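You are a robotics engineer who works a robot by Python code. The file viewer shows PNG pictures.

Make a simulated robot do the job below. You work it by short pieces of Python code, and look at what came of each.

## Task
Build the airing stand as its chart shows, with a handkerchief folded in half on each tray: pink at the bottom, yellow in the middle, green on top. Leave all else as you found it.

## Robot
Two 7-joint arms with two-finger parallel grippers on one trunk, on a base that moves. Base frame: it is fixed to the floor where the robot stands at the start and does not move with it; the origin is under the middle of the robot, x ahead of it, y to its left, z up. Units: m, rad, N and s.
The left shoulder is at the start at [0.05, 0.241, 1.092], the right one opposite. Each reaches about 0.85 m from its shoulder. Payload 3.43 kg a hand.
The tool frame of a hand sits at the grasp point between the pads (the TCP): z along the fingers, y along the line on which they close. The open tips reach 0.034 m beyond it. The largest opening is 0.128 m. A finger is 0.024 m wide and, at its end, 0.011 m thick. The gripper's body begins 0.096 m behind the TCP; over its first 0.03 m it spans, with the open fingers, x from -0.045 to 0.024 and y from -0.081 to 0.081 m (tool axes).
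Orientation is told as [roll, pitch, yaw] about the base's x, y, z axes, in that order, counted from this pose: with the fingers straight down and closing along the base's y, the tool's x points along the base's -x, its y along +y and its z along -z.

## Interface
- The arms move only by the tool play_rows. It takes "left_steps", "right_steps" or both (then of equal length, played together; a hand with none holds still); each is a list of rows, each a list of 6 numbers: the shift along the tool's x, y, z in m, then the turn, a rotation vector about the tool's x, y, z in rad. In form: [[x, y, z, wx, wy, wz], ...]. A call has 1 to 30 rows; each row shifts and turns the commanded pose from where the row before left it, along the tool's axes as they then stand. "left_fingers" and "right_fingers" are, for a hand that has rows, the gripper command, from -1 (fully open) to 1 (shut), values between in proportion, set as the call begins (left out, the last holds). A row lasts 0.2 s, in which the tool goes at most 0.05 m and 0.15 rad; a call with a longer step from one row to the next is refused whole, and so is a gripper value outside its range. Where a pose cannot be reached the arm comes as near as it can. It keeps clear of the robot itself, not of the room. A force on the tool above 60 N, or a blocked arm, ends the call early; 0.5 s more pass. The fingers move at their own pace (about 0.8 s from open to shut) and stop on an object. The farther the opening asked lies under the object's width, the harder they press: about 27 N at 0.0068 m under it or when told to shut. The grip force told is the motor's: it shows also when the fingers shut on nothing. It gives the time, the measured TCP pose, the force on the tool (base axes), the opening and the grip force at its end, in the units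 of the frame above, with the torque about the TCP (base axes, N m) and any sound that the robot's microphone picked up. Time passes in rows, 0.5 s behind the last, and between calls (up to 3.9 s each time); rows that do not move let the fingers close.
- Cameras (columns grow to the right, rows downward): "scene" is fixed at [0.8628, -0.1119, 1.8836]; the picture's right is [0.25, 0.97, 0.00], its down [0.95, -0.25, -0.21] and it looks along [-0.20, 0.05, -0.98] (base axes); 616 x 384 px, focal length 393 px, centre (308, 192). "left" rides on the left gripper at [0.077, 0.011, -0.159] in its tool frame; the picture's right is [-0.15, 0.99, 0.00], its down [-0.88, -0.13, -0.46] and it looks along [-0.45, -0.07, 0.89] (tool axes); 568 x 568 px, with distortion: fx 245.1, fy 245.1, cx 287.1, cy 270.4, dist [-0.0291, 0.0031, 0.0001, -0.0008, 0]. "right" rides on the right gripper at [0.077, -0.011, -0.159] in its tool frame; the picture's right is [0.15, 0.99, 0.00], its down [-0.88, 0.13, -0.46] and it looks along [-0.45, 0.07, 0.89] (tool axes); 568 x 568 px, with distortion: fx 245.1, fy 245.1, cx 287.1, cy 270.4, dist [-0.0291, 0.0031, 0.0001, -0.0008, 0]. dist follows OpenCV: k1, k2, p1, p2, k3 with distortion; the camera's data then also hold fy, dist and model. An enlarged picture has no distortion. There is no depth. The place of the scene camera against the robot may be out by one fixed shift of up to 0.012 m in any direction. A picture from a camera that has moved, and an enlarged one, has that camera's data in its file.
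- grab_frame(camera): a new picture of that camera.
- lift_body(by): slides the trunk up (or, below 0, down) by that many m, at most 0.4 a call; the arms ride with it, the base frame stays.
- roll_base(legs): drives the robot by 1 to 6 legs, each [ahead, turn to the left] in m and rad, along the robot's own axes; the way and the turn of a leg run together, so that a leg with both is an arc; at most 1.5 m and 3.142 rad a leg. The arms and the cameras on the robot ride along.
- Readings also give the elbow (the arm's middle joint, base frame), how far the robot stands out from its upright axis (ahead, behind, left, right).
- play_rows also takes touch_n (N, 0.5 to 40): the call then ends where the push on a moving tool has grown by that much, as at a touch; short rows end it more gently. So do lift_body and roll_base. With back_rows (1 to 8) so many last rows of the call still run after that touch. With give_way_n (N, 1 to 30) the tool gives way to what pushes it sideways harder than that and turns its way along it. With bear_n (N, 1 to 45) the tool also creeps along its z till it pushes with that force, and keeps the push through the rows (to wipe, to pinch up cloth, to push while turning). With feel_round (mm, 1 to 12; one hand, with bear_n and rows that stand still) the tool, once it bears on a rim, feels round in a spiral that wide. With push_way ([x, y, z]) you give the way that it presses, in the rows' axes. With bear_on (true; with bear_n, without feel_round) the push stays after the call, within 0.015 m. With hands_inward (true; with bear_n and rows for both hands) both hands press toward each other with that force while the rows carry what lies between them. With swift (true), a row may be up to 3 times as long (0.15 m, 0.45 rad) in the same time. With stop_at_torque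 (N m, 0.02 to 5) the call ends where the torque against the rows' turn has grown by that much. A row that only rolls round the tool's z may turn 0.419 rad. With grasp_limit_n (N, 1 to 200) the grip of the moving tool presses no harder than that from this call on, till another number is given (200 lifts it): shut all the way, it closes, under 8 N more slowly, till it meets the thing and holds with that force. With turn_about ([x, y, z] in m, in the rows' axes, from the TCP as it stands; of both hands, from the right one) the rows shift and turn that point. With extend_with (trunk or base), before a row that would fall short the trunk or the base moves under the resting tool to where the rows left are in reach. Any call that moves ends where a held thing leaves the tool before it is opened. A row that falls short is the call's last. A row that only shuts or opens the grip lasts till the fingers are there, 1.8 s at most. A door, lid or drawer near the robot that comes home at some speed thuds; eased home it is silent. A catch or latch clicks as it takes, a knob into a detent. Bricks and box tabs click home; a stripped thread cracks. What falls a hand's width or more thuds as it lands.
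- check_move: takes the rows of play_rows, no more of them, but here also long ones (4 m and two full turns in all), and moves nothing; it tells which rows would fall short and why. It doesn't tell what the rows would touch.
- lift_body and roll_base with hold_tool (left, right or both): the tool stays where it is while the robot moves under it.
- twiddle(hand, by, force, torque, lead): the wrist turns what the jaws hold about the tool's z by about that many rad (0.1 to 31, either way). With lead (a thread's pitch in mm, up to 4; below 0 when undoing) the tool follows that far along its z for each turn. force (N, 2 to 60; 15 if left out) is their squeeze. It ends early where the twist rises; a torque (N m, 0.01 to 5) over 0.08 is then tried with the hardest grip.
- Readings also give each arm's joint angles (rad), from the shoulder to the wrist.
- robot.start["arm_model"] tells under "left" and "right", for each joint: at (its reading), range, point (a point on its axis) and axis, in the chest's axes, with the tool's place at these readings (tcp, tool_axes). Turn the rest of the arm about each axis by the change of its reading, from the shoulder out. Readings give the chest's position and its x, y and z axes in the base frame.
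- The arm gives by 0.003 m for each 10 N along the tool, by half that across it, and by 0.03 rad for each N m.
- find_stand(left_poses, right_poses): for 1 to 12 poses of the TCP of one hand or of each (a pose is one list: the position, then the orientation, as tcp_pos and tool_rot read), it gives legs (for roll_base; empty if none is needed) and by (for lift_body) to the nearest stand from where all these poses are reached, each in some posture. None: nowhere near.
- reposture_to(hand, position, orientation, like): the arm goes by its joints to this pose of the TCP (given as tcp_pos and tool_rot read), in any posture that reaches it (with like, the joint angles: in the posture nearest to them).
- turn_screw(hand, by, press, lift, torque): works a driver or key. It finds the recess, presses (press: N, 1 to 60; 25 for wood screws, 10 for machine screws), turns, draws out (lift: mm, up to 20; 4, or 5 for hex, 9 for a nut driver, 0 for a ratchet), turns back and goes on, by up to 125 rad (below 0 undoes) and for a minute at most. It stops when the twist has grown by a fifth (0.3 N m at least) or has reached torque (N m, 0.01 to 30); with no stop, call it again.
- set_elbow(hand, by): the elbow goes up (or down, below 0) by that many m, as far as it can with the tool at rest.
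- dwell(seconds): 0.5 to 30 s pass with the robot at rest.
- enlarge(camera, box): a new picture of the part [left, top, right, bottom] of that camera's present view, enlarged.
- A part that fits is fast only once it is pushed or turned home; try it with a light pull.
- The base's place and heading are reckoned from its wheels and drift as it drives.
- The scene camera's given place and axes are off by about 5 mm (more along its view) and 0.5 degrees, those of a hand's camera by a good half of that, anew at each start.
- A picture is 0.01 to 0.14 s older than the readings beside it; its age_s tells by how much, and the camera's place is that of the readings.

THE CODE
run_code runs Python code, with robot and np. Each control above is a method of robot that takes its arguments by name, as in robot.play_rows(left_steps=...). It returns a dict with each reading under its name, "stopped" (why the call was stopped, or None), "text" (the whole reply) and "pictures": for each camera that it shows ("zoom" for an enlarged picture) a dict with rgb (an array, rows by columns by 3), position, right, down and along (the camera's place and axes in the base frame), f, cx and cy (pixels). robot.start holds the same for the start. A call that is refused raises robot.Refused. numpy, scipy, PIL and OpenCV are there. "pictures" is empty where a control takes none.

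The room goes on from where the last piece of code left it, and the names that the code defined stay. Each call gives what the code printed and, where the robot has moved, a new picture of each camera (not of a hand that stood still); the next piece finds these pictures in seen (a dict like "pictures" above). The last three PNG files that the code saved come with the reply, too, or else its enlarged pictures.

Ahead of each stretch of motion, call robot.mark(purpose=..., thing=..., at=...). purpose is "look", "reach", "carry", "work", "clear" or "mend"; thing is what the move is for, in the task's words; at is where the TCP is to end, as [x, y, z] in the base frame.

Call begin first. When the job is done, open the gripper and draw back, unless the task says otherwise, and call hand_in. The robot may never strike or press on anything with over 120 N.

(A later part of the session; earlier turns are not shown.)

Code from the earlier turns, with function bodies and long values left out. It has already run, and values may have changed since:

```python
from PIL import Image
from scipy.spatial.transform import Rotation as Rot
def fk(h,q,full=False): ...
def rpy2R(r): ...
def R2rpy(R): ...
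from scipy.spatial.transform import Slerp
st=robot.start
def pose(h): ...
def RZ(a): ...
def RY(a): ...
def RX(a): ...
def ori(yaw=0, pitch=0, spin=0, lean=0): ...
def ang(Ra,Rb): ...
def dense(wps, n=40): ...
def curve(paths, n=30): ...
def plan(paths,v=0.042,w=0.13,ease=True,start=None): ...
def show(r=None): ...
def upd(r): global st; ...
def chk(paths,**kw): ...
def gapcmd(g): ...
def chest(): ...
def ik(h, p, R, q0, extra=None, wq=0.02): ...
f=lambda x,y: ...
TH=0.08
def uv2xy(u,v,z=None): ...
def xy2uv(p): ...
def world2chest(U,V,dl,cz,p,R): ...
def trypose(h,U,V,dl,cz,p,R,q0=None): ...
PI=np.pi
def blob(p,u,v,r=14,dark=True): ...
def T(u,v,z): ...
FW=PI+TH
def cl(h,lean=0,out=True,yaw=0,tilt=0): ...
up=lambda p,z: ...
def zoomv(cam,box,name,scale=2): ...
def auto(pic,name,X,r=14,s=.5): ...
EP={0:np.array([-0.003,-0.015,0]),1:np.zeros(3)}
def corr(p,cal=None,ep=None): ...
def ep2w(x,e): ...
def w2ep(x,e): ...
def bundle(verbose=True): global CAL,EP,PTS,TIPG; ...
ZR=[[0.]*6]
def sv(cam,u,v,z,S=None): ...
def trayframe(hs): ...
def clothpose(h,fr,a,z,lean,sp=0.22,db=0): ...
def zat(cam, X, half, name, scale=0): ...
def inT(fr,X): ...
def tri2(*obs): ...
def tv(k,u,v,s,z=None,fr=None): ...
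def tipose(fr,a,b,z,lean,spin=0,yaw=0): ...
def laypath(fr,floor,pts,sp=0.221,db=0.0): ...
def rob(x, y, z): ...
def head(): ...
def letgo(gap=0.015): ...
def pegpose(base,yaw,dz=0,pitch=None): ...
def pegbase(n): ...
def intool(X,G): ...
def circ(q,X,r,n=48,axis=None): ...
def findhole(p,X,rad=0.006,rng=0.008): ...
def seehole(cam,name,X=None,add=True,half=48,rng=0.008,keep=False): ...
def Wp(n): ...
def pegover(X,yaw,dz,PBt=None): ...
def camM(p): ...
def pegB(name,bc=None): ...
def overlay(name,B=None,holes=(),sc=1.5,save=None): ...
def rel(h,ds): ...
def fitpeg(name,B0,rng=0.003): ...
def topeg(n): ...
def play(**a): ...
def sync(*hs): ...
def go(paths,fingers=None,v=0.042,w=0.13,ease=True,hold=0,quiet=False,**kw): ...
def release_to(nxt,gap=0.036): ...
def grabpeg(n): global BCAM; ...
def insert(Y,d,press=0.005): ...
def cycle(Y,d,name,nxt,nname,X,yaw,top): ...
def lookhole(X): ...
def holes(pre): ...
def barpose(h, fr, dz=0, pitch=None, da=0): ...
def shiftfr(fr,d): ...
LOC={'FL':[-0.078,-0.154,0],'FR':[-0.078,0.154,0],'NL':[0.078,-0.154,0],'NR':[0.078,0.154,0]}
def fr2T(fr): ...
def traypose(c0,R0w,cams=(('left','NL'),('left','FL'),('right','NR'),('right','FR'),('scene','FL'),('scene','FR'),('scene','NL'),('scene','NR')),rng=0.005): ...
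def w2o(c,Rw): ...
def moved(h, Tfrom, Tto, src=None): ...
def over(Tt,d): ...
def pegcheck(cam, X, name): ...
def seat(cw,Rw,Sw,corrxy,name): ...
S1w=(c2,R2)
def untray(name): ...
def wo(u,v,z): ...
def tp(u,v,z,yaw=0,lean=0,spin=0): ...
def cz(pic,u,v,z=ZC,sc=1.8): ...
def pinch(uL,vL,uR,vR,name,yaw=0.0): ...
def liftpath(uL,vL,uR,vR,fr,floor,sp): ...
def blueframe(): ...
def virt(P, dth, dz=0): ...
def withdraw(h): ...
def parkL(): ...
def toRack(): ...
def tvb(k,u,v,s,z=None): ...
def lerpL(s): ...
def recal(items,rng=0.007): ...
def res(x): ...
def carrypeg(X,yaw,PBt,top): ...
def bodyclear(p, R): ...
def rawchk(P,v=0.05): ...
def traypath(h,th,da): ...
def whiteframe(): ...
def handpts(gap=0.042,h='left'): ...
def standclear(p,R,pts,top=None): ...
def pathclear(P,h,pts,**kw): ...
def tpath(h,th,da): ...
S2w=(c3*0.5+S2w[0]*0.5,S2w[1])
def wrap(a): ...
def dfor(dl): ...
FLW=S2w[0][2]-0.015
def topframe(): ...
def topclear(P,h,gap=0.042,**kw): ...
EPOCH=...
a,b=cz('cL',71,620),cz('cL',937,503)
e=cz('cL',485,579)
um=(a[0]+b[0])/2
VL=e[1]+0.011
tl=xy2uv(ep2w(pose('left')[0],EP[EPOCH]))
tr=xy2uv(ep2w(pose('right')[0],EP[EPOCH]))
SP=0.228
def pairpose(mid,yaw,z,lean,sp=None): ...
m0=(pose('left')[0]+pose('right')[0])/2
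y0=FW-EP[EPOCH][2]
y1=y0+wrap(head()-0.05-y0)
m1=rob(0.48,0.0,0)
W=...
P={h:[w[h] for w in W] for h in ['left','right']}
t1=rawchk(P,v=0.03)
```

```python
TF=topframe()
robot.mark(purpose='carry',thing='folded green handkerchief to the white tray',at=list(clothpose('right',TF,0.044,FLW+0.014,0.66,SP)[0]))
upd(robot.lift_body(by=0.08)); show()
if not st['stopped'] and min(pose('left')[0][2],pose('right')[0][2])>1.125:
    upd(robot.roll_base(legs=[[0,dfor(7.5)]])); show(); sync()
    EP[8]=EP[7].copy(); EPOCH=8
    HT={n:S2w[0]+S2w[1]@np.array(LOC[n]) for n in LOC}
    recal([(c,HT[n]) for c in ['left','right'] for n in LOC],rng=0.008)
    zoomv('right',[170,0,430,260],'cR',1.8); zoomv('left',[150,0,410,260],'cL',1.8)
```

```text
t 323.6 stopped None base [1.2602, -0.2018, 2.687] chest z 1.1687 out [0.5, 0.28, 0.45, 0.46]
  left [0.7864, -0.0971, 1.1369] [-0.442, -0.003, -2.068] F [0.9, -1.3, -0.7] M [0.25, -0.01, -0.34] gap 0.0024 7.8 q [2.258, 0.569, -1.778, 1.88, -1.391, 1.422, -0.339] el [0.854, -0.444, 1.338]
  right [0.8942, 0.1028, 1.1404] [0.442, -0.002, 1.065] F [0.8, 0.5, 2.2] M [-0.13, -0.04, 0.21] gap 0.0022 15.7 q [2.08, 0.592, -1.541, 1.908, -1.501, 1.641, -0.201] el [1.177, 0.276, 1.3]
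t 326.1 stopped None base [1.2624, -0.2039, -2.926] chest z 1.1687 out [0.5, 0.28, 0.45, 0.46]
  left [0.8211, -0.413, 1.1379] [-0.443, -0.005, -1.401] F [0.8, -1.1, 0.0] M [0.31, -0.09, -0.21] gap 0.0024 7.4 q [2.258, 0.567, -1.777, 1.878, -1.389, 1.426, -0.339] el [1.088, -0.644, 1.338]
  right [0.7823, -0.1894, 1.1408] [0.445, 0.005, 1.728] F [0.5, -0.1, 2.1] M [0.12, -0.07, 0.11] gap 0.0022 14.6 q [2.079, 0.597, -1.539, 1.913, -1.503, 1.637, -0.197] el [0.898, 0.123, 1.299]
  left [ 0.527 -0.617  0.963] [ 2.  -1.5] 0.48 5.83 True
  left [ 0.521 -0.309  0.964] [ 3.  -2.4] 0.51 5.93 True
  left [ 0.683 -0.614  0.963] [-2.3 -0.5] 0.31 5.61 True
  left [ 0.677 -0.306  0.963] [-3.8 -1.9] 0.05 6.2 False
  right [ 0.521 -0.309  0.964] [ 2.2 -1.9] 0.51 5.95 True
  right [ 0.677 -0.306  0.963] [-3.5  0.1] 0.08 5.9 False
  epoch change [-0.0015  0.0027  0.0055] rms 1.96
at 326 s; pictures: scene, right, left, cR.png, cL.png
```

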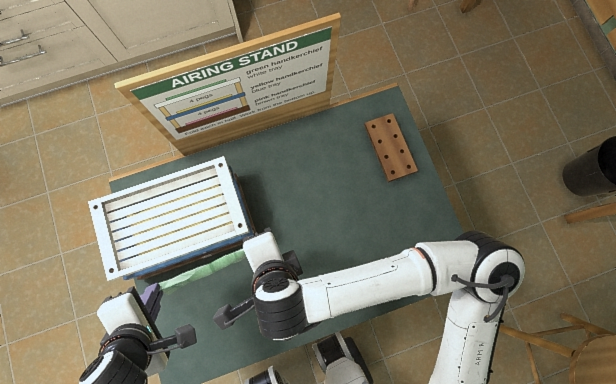

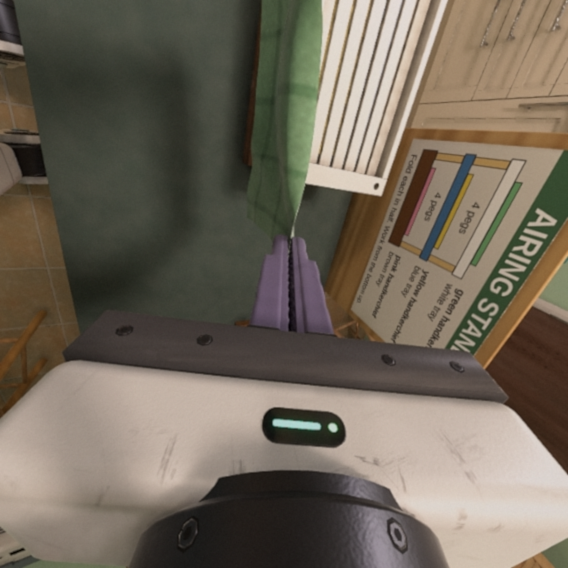

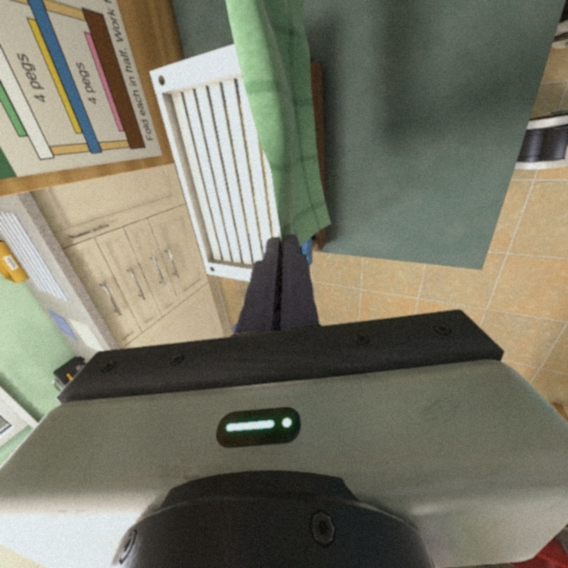

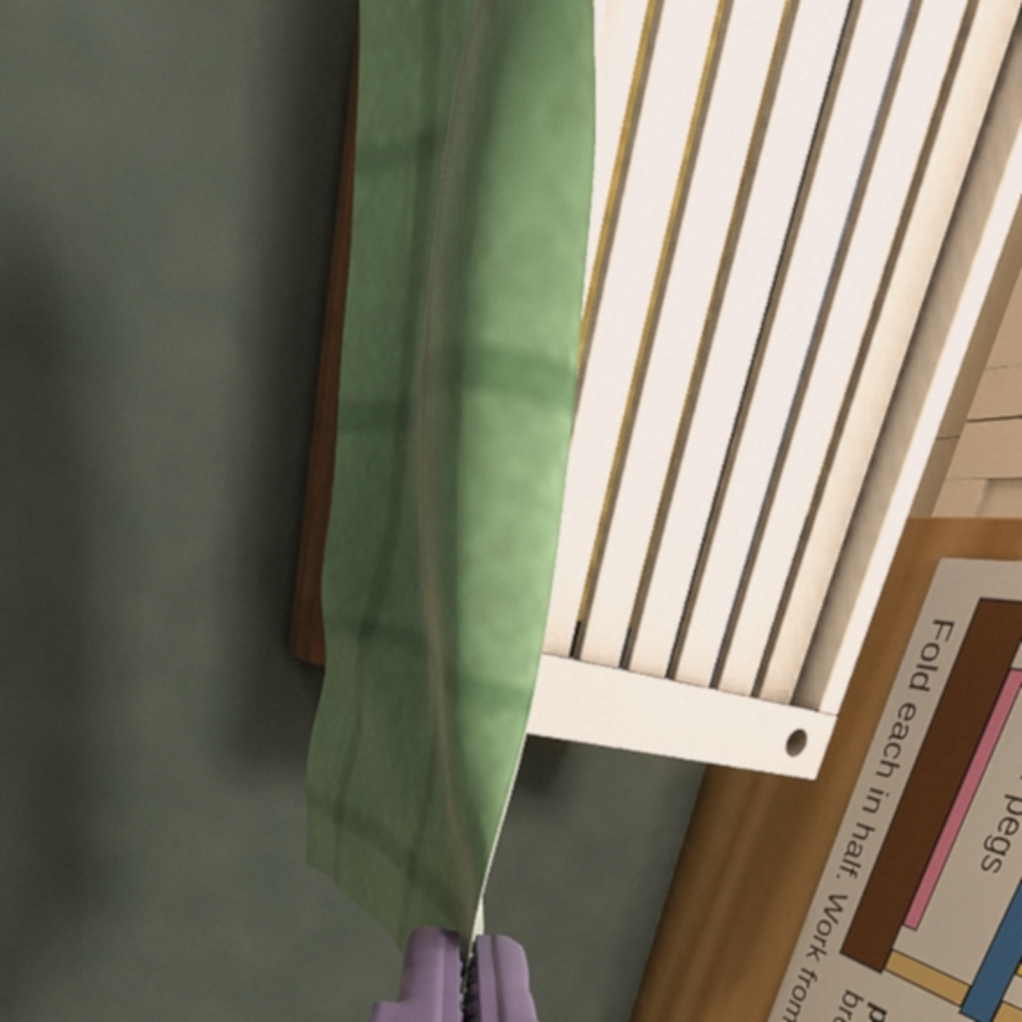

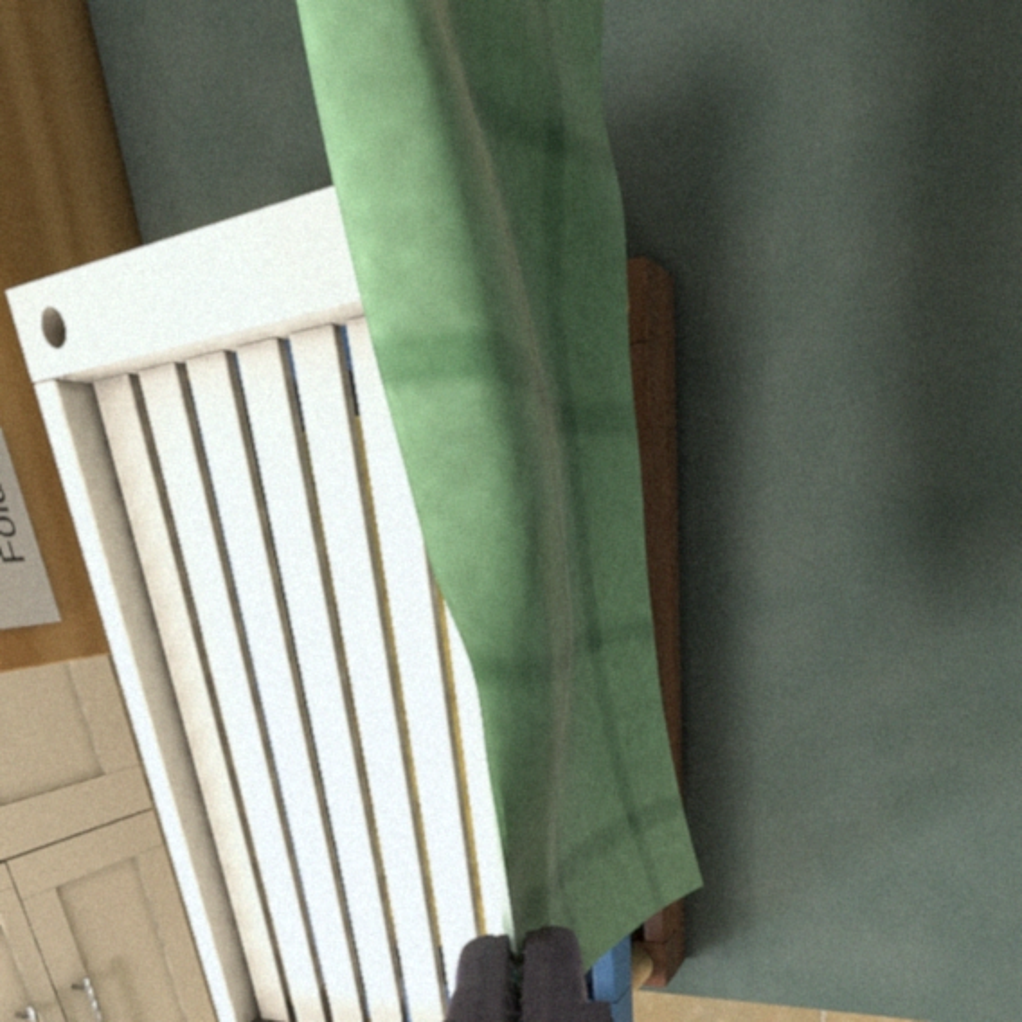

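```python
EP[8]=EP[7]-np.array([0.0024,-0.002,0]); TF=topframe()
SP=0.2312
P={h:[clothpose(h,TF,0.04,FLW+0.162,0.60,SP,0.02),clothpose(h,TF,-0.085,FLW+0.152,0.68,SP),clothpose(h,TF,-0.127,FLW+0.128,0.70,SP)] for h in ['left','right']}
L=laypath(TF,FLW,[(-0.122,0.09,0.70),(-0.09,0.068,0.70),(-0.04,0.052,0.69),(0.01,0.034,0.67),(0.044,0.014,0.66)],sp=SP)
for h in P: print(h,inT(TF,pose(h)[0]+pose(h)[1][:,2]*0.034))
t1=rawchk({h:P[h]+L[h] for h in P},v=0.026); print(t1)
if 'every row' in t1:
    robot.mark(purpose='carry',thing='folded green handkerchief to the white tray',at=list(P['right'][-1][0]))
    go(P,v=0.026)
    print(np.linalg.norm(pose('left')[0]-pose('right')[0]))
    zoomv('right',[170,0,430,260],'cR',1.8); zoomv('left',[150,0,410,260],'cL',1.8)
```

```text
left [ 0.1666 -0.0183  1.1072]
right [0.1507 0.2082 1.1101]
every row is in reach
t 329.7 stopped None base [1.2624, -0.2039, -2.924] chest z 1.1683 out [0.8, 0.28, 0.37, 0.29]
  left [0.5459, -0.5397, 1.1022] [-0.696, 0.0, -1.473] F [1.7, 0.0, 0.1] M [0.32, 0.04, -0.14] gap 0.0024 7.8 q [1.841, 0.271, -1.772, 0.74, -1.553, 1.026, -1.176] el [0.99, -0.577, 1.246]
  right [0.5229, -0.31, 1.1021] [0.696, -0.004, 1.67] F [1.3, -1.1, 3.8] M [0.28, -0.19, -0.02] gap 0.0022 14.8 q [1.817, -0.031, -1.681, 0.654, -1.845, 1.22, -0.705] el [0.872, -0.074, 1.241]
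   left joints allow a turn about the tool's z of [1.745, -4.189]
   right joints allow a turn about the tool's z of [3.665, -2.269]
0.23084865171795999
at 330 s; pictures: scene, right, left, cR.png, cL.png
```

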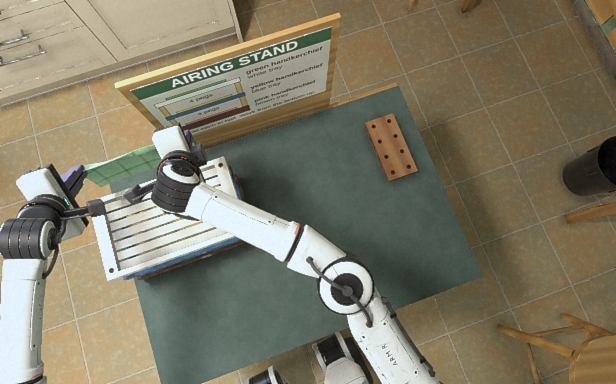

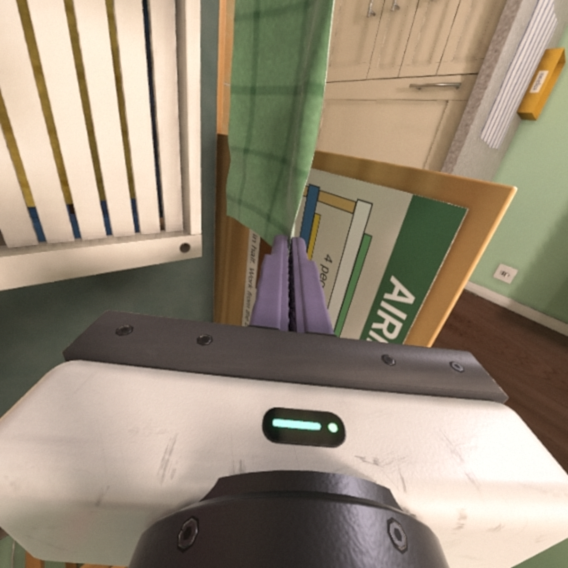

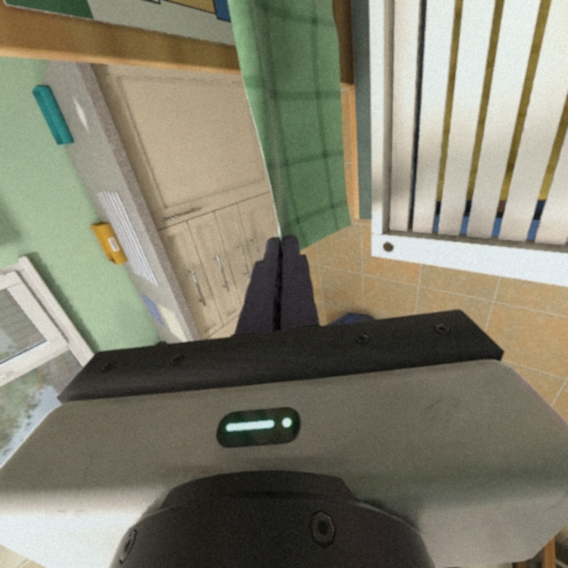

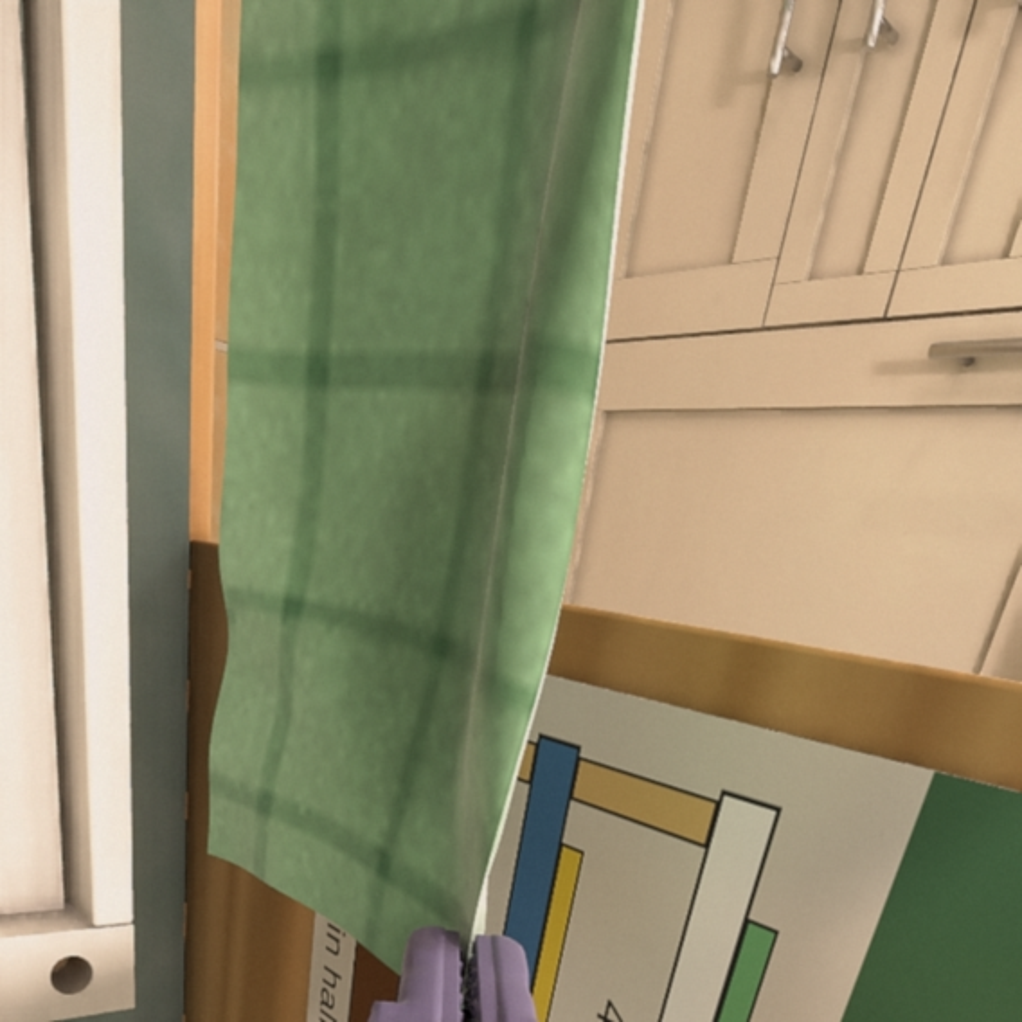

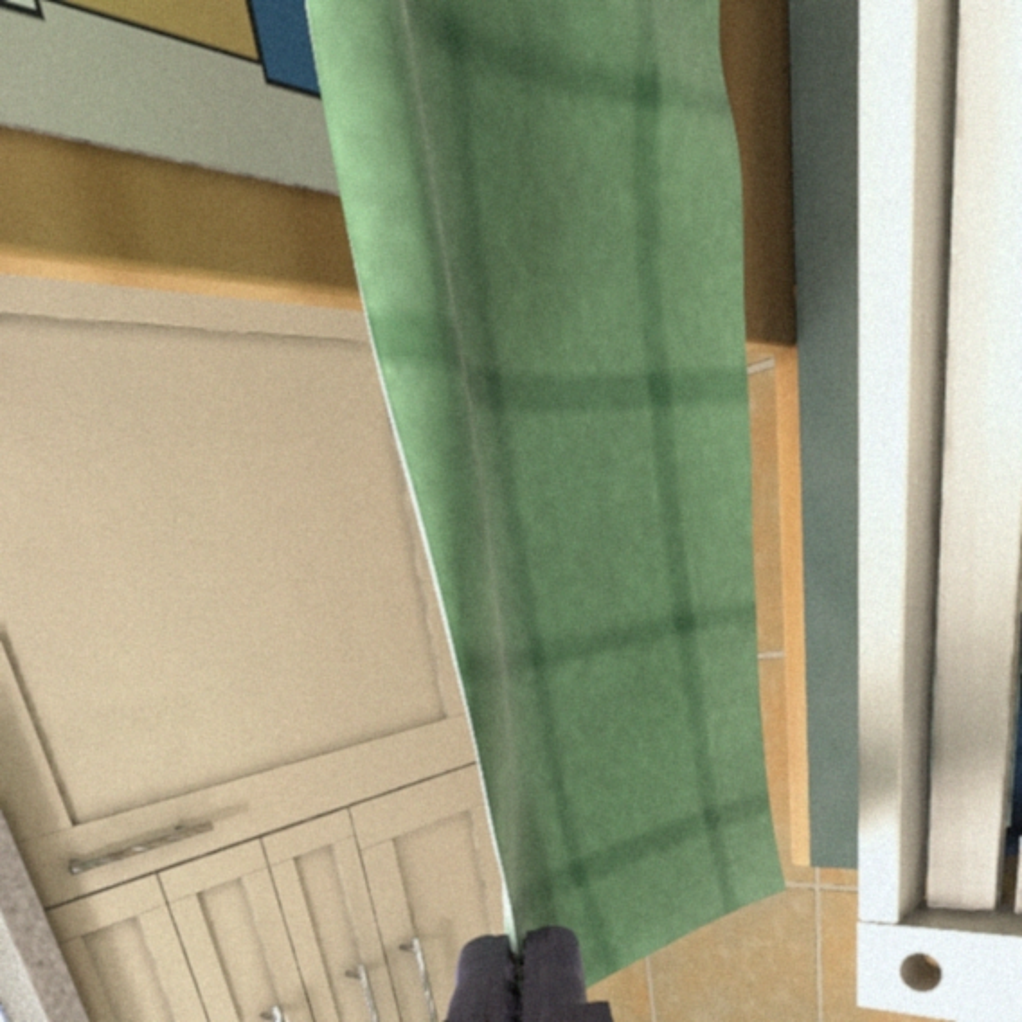

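```python
L=laypath(TF,FLW,[(-0.122,0.09,0.70),(-0.09,0.068,0.70),(-0.04,0.052,0.69),(0.008,0.034,0.67),(0.041,0.014,0.66)],sp=SP)
robot.mark(purpose='carry',thing='lay the folded green handkerchief on the white tray',at=list(L['right'][-1][0]))
go(L,v=0.014)
zoomv('left',[190,150,330,290],'yl',1.8); zoomv('right',[250,150,390,290],'yr',1.8)
zoomv('scene',[90,160,250,280],'ys',2)
```

```text
t 334.3 stopped None base [1.2624, -0.2039, -2.924] chest z 1.1685 out [0.64, 0.28, 0.51, 0.36]
  left [0.7122, -0.5231, 0.9889] [-0.661, -0.002, -1.471] F [0.5, -0.5, 0.8] M [0.13, -0.23, -0.34] gap 0.0024 7.8 q [1.916, 0.749, -2.002, 1.798, -1.967, 0.955, -0.459] el [1.083, -0.694, 1.242]
  right [0.6883, -0.293, 0.9888] [0.661, 0.0, 1.674] F [0.6, 0.0, 2.3] M [0.19, -0.1, 0.16] gap 0.0022 15.0 q [1.796, 0.265, -1.82, 1.656, -2.044, 1.342, 0.038] el [0.855, 0.016, 1.232]
   left joints allow a turn about the tool's z of [2.618, -3.665]
   right joints allow a turn about the tool's z of [3.491, -3.142]
at 334 s; pictures: scene, right, left, yl.png, yr.png, ys.png
```

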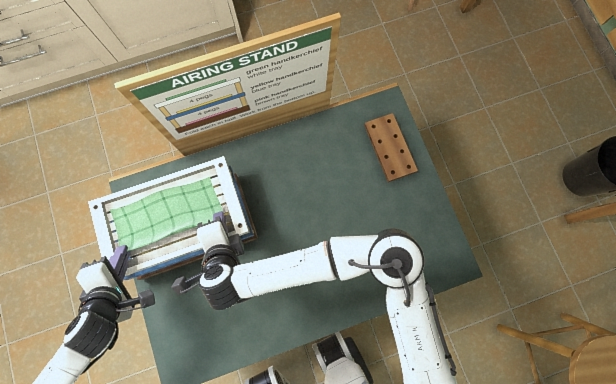

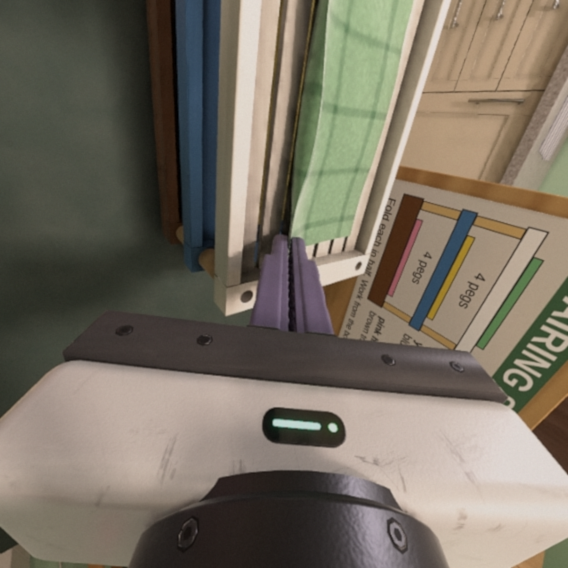

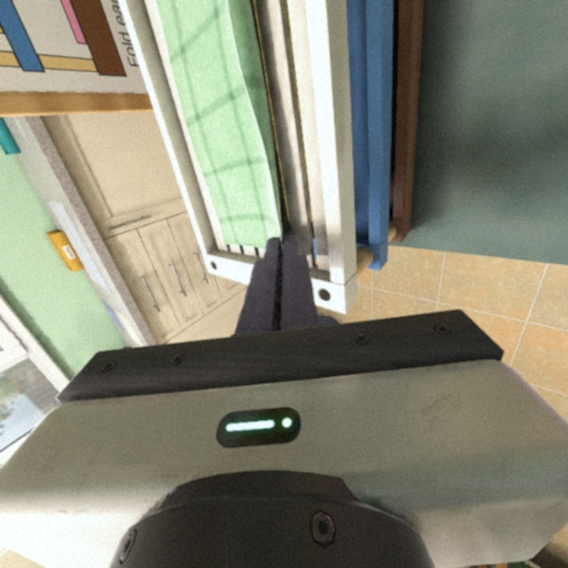

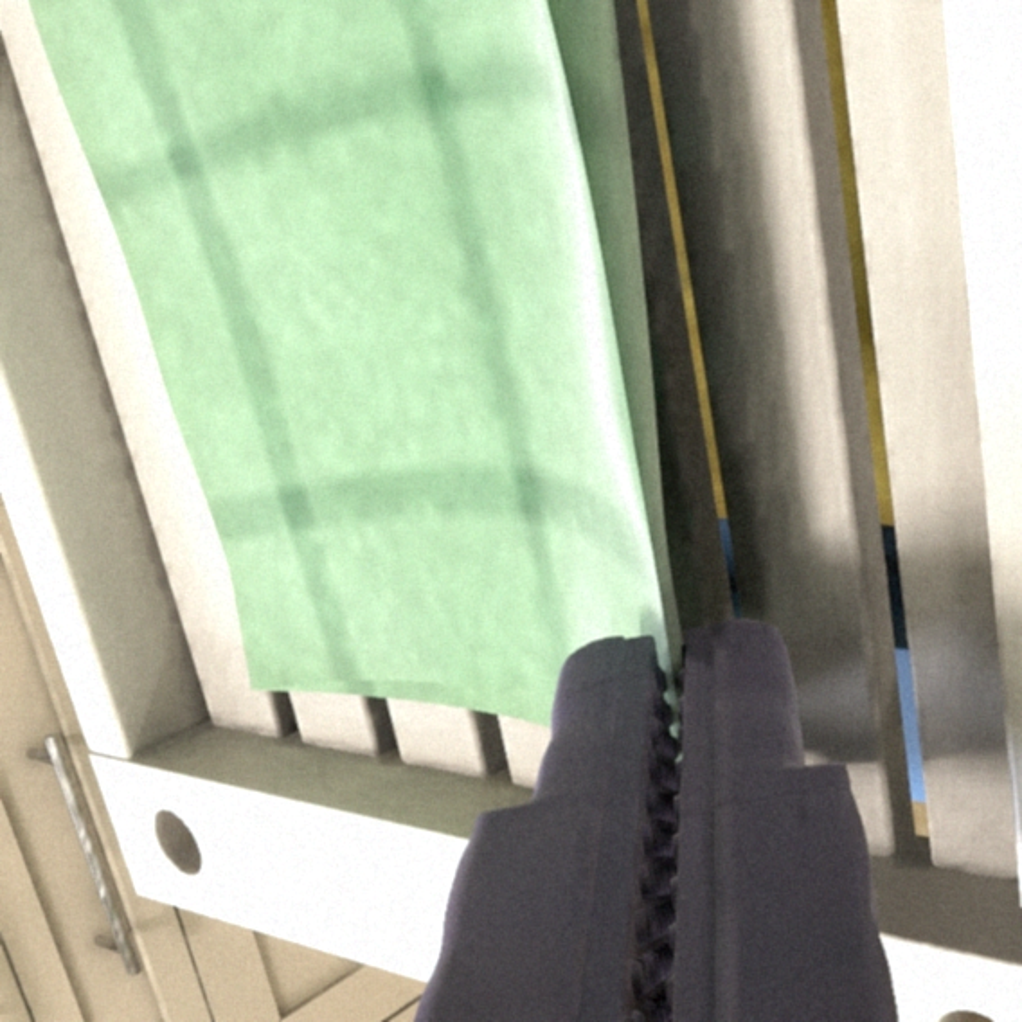

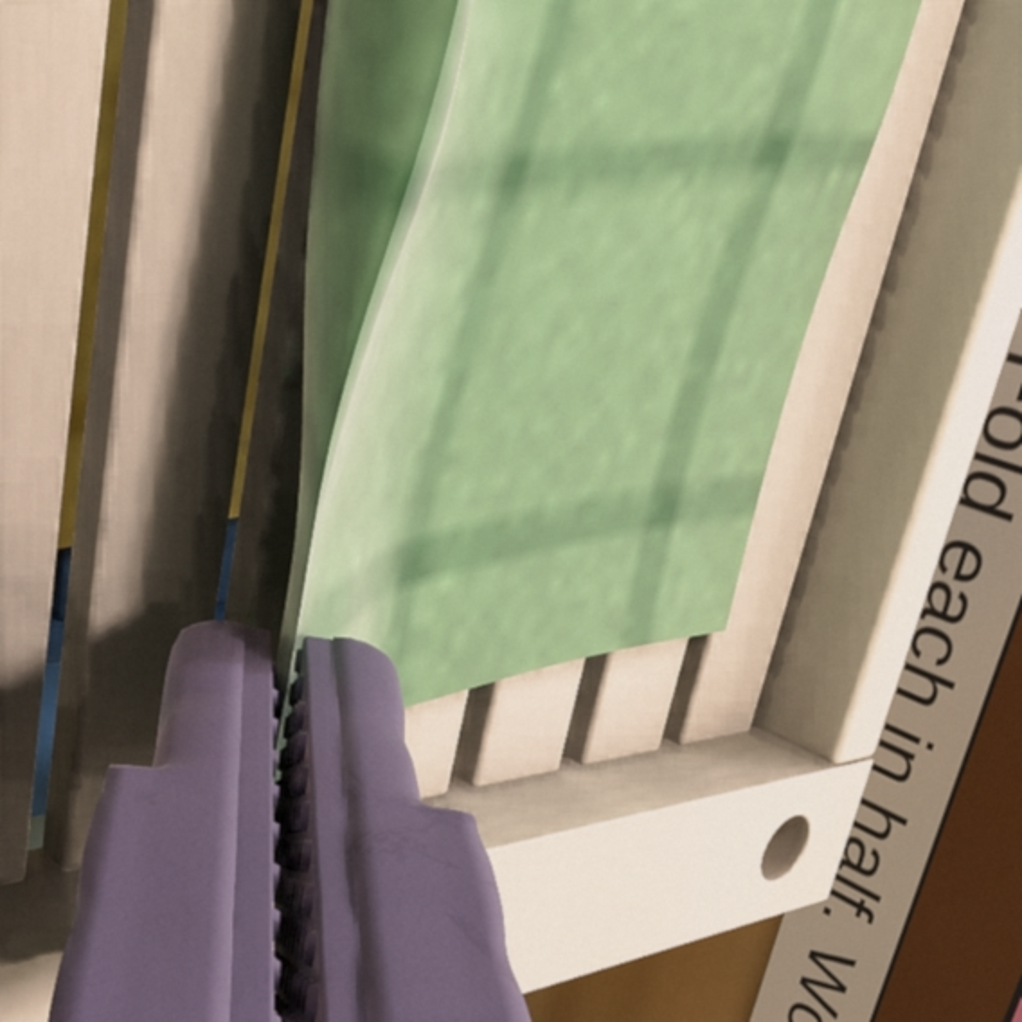

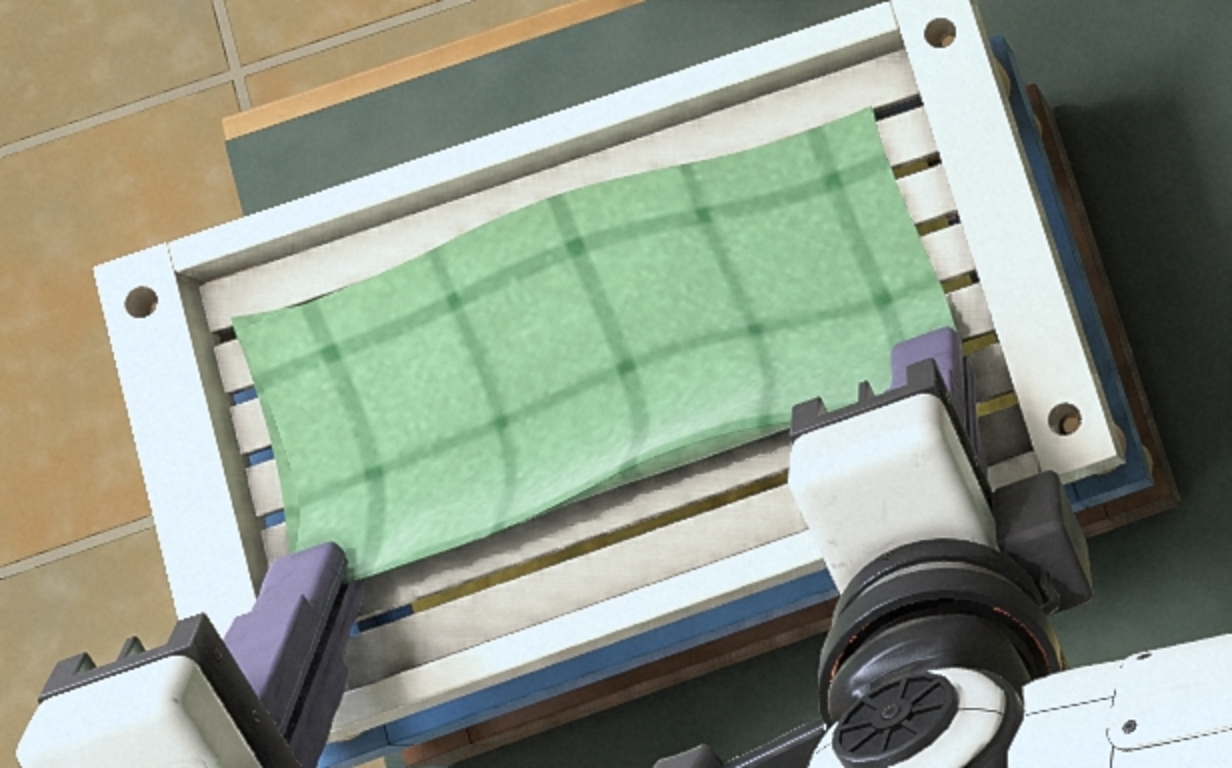

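```python
robot.mark(purpose='clear',thing='green handkerchief',at=list(withdraw('right')[-1][0]))
letgo(); sync()
go({h:withdraw(h) for h in ['left','right']},v=0.026)
zoomv('left',[215,130,355,270],'yl',1.8); zoomv('right',[225,130,365,270],'yr',1.8)
zoomv('scene',[90,160,250,280],'ys',2)
```

```text
t 336.5 stopped None base [1.2624, -0.2039, -2.924] chest z 1.1688 out [0.6, 0.28, 0.53, 0.36]
  left [0.7552, -0.518, 1.0765] [-0.661, -0.002, -1.471] F [1.3, 0.1, -1.8] M [0.06, 0.26, -0.21] gap 0.0154 0.1 q [2.108, 0.838, -1.927, 1.934, -1.787, 1.122, -0.518] el [1.121, -0.706, 1.276]
  right [0.7315, -0.2881, 1.0767] [0.661, 0.0, 1.674] F [2.6, 0.2, 0.4] M [0.07, 0.29, 0.15] gap 0.0151 0.0 q [1.95, 0.291, -1.691, 1.766, -1.88, 1.501, 0.031] el [0.869, 0.027, 1.278]
   left joints allow a turn about the tool's z of [2.443, -3.491]
   right joints allow a turn about the tool's z of [3.316, -2.967]
at 337 s; pictures: scene, right, left, yl.png, yr.png, ys.png
```

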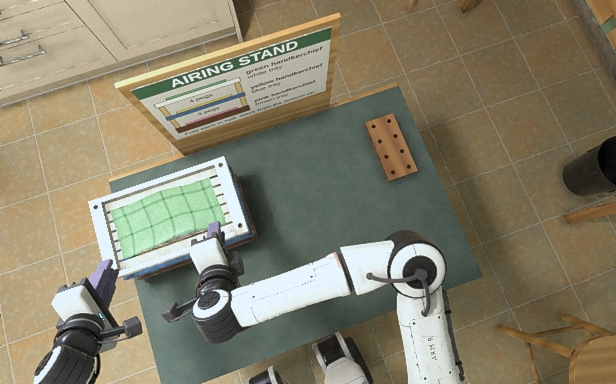

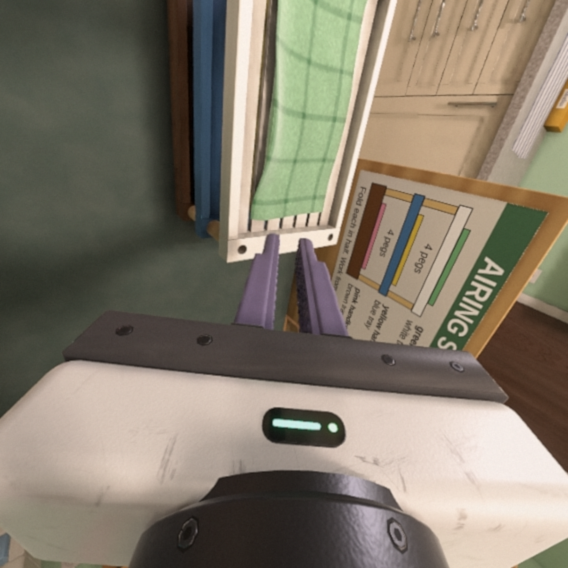

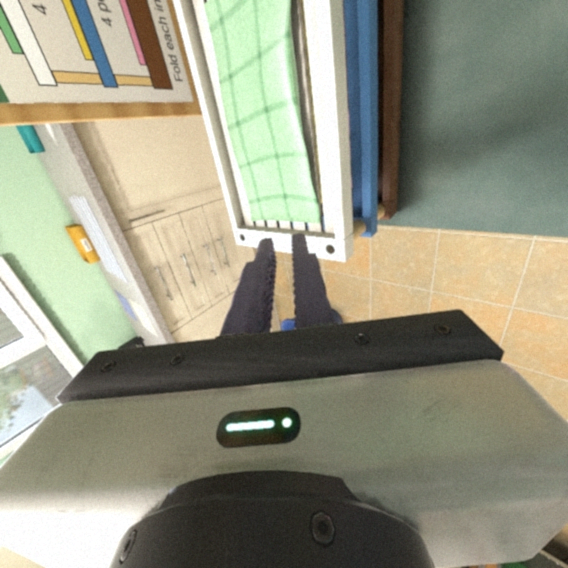

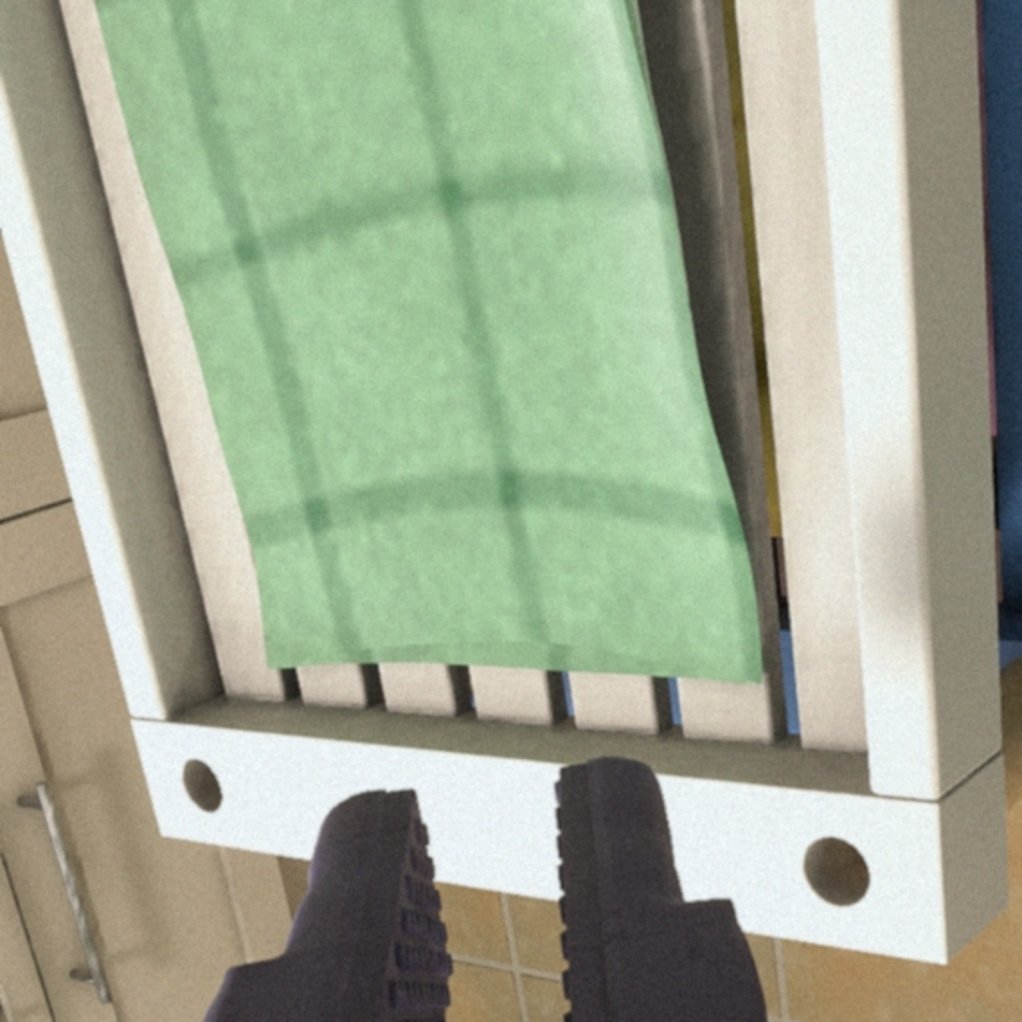

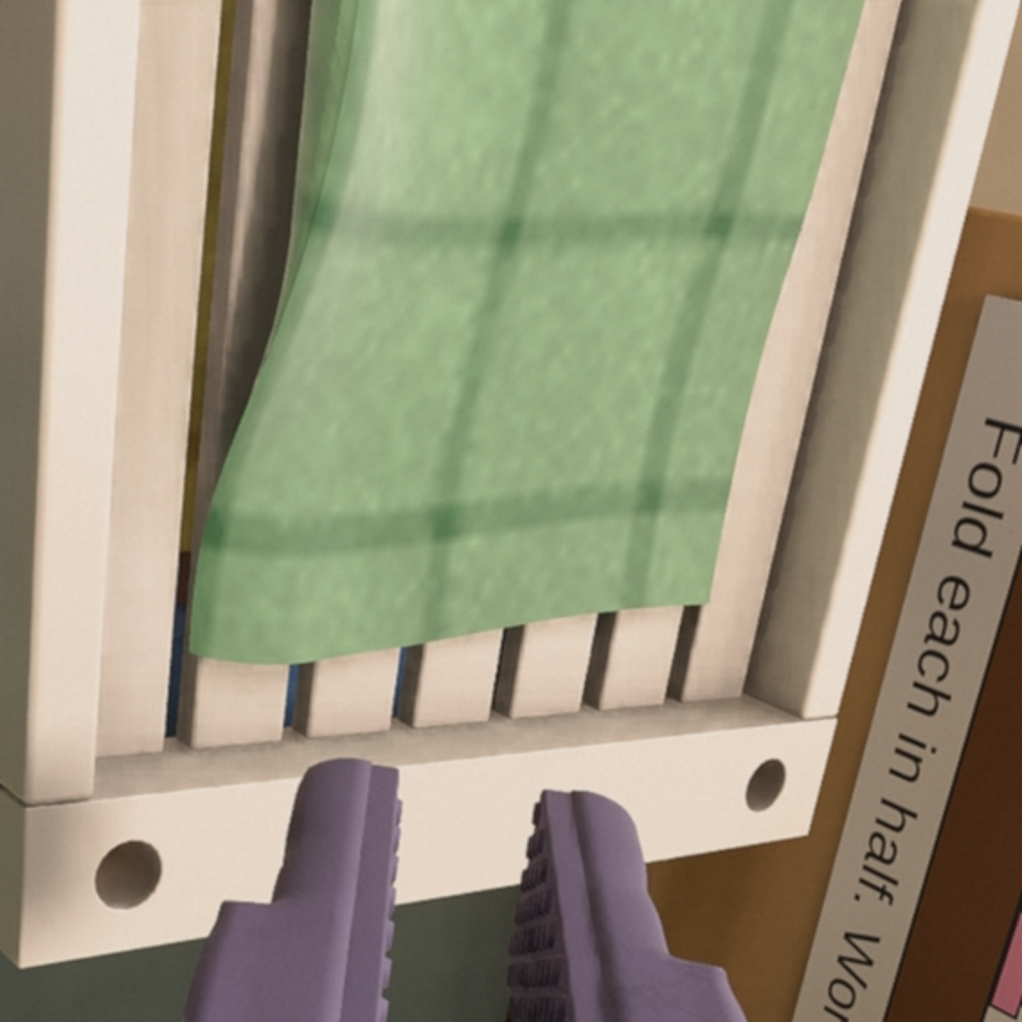

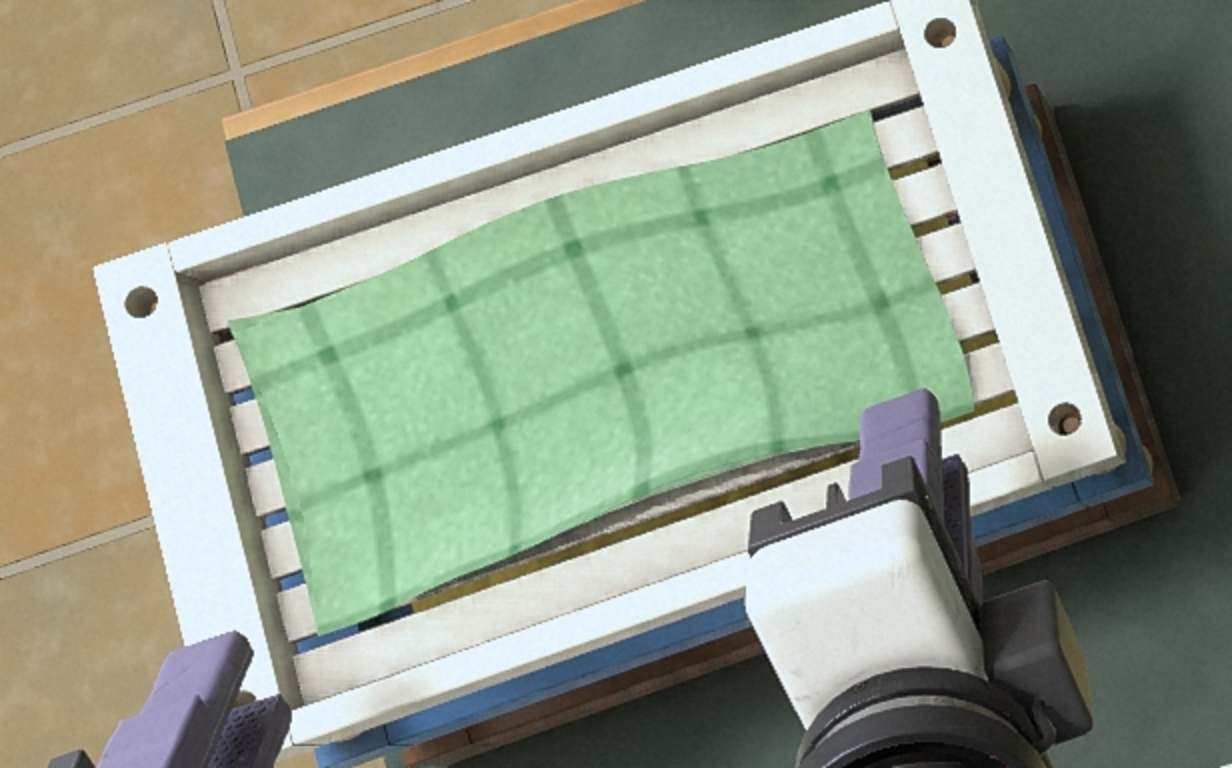

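```python
pl,Rl=pose('left');pr,Rr=pose('right')
EL=(rob(0.39,0.25,1.04),ori(head()-0.35,0.85)); ER=(rob(0.39,-0.14,1.04),ori(head()+0.45,0.85))
def half(a,b,s,dz): return (a[0]+(b[0]-a[0])*s+[0,0,dz],Slerp([0,1],Rot.from_matrix([a[1],b[1]]))(s*0.7).as_matrix())
P={'left':[half((pl,Rl),EL,0.5,0.022),EL],'right':[half((pr,Rr),ER,0.5,0.022),ER]}
topclear(P,'left',0.128,v=0.036);topclear(P,'right',0.128,v=0.036)
t1=rawchk(P,v=0.036); print(t1)
if 'every row' in t1:
    robot.mark(purpose='clear',thing='airing stand',at=list(ER[0]))
    go(P,{'left':-1,'right':-1},v=0.036)
    for cam in ['left','right']:
        p=zat(cam,S1w[0]+[0,0,-0.01],105,cam+'F')
        im=Image.fromarray(p['rgb']).rotate(180); im.resize((im.width*2,im.height*2),Image.BICUBIC).save(cam+'F.png')
    zoomv('scene',[80,150,270,290],'ys',2)
```

```text
left [ 67.  80.  92. 104. 114. 123. 130. 137. 143. 148. 152. 156. 158. 159.
 159. 158. 157.]
right [ 65.  73.  81.  89.  98. 107. 116. 124. 132. 137. 140. 144. 147. 150.
 151. 149. 147.]
left hand would fall short: row 10, 11, 12, 13, 14, 15 (row 10: joint 4 at its end (1 is at the shoulder); short by 0.012 m and 0.105 rad | right hand would fall short: row 10, 11, 12, 13, 14, 15 (row 10: joint 4 at its end (1 is at the shoulder); short by 0.011 m and 0.122 rad
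at 337 s; pictures: scene
```

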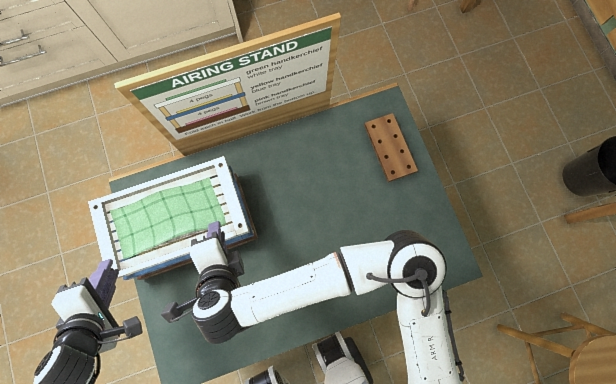

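```python
A,B=TF[1],TF[2]
P={'left':[(pl+A*0.12-B*0.03+[0,0,0.01],Rl)],'right':[(pr+A*0.12+B*0.05+[0,0,0.01],Rr)]}
topclear(P,'left',0.128,v=0.03);topclear(P,'right',0.128,v=0.03)
t1=rawchk(P,v=0.03); print(t1)
if 'every row' in t1:
    robot.mark(purpose='clear',thing='airing stand',at=list(P['right'][-1][0]))
    go(P,{'left':-1,'right':-1},v=0.03)
    for cam,rot in [('left',-90),('right',90)]:
        p=zat(cam,S1w[0]+[0,0,-0.01],125,cam+'F')
        im=Image.fromarray(p['rgb']).rotate(rot); im.resize((im.width*2,im.height*2),Image.BICUBIC).save(cam+'F.png')
    zoomv('scene',[80,150,270,290],'ys',2)
```

```text
left [ 70.  90. 112. 134. 142. 148.]
right [ 70.  90. 111. 134. 142. 147.]
every row is in reach
t 338.2 stopped None base [1.2624, -0.2039, -2.924] chest z 1.168 out [0.53, 0.28, 0.58, 0.4]
  left [0.8775, -0.5345, 1.0863] [-0.66, -0.003, -1.475] F [0.8, -0.6, -0.7] M [0.24, 0.06, -0.3] gap 0.1279 0.1 q [2.274, 1.176, -1.911, 2.349, -1.742, 1.281, -0.482] el [1.218, -0.747, 1.251]
  right [0.8457, -0.2261, 1.0866] [0.663, -0.003, 1.672] F [0.9, -0.1, 1.7] M [0.16, 0.05, 0.22] gap 0.1277 0.1 q [2.063, 0.414, -1.606, 2.229, -1.737, 1.655, 0.335] el [0.885, 0.068, 1.3051]
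   left joints allow a turn about the tool's z of [2.443, -3.491]
   right joints allow a turn about the tool's z of [2.618, -3.316]
at 338 s; pictures: scene, right, left, leftF.png, rightF.png, ys.png
```

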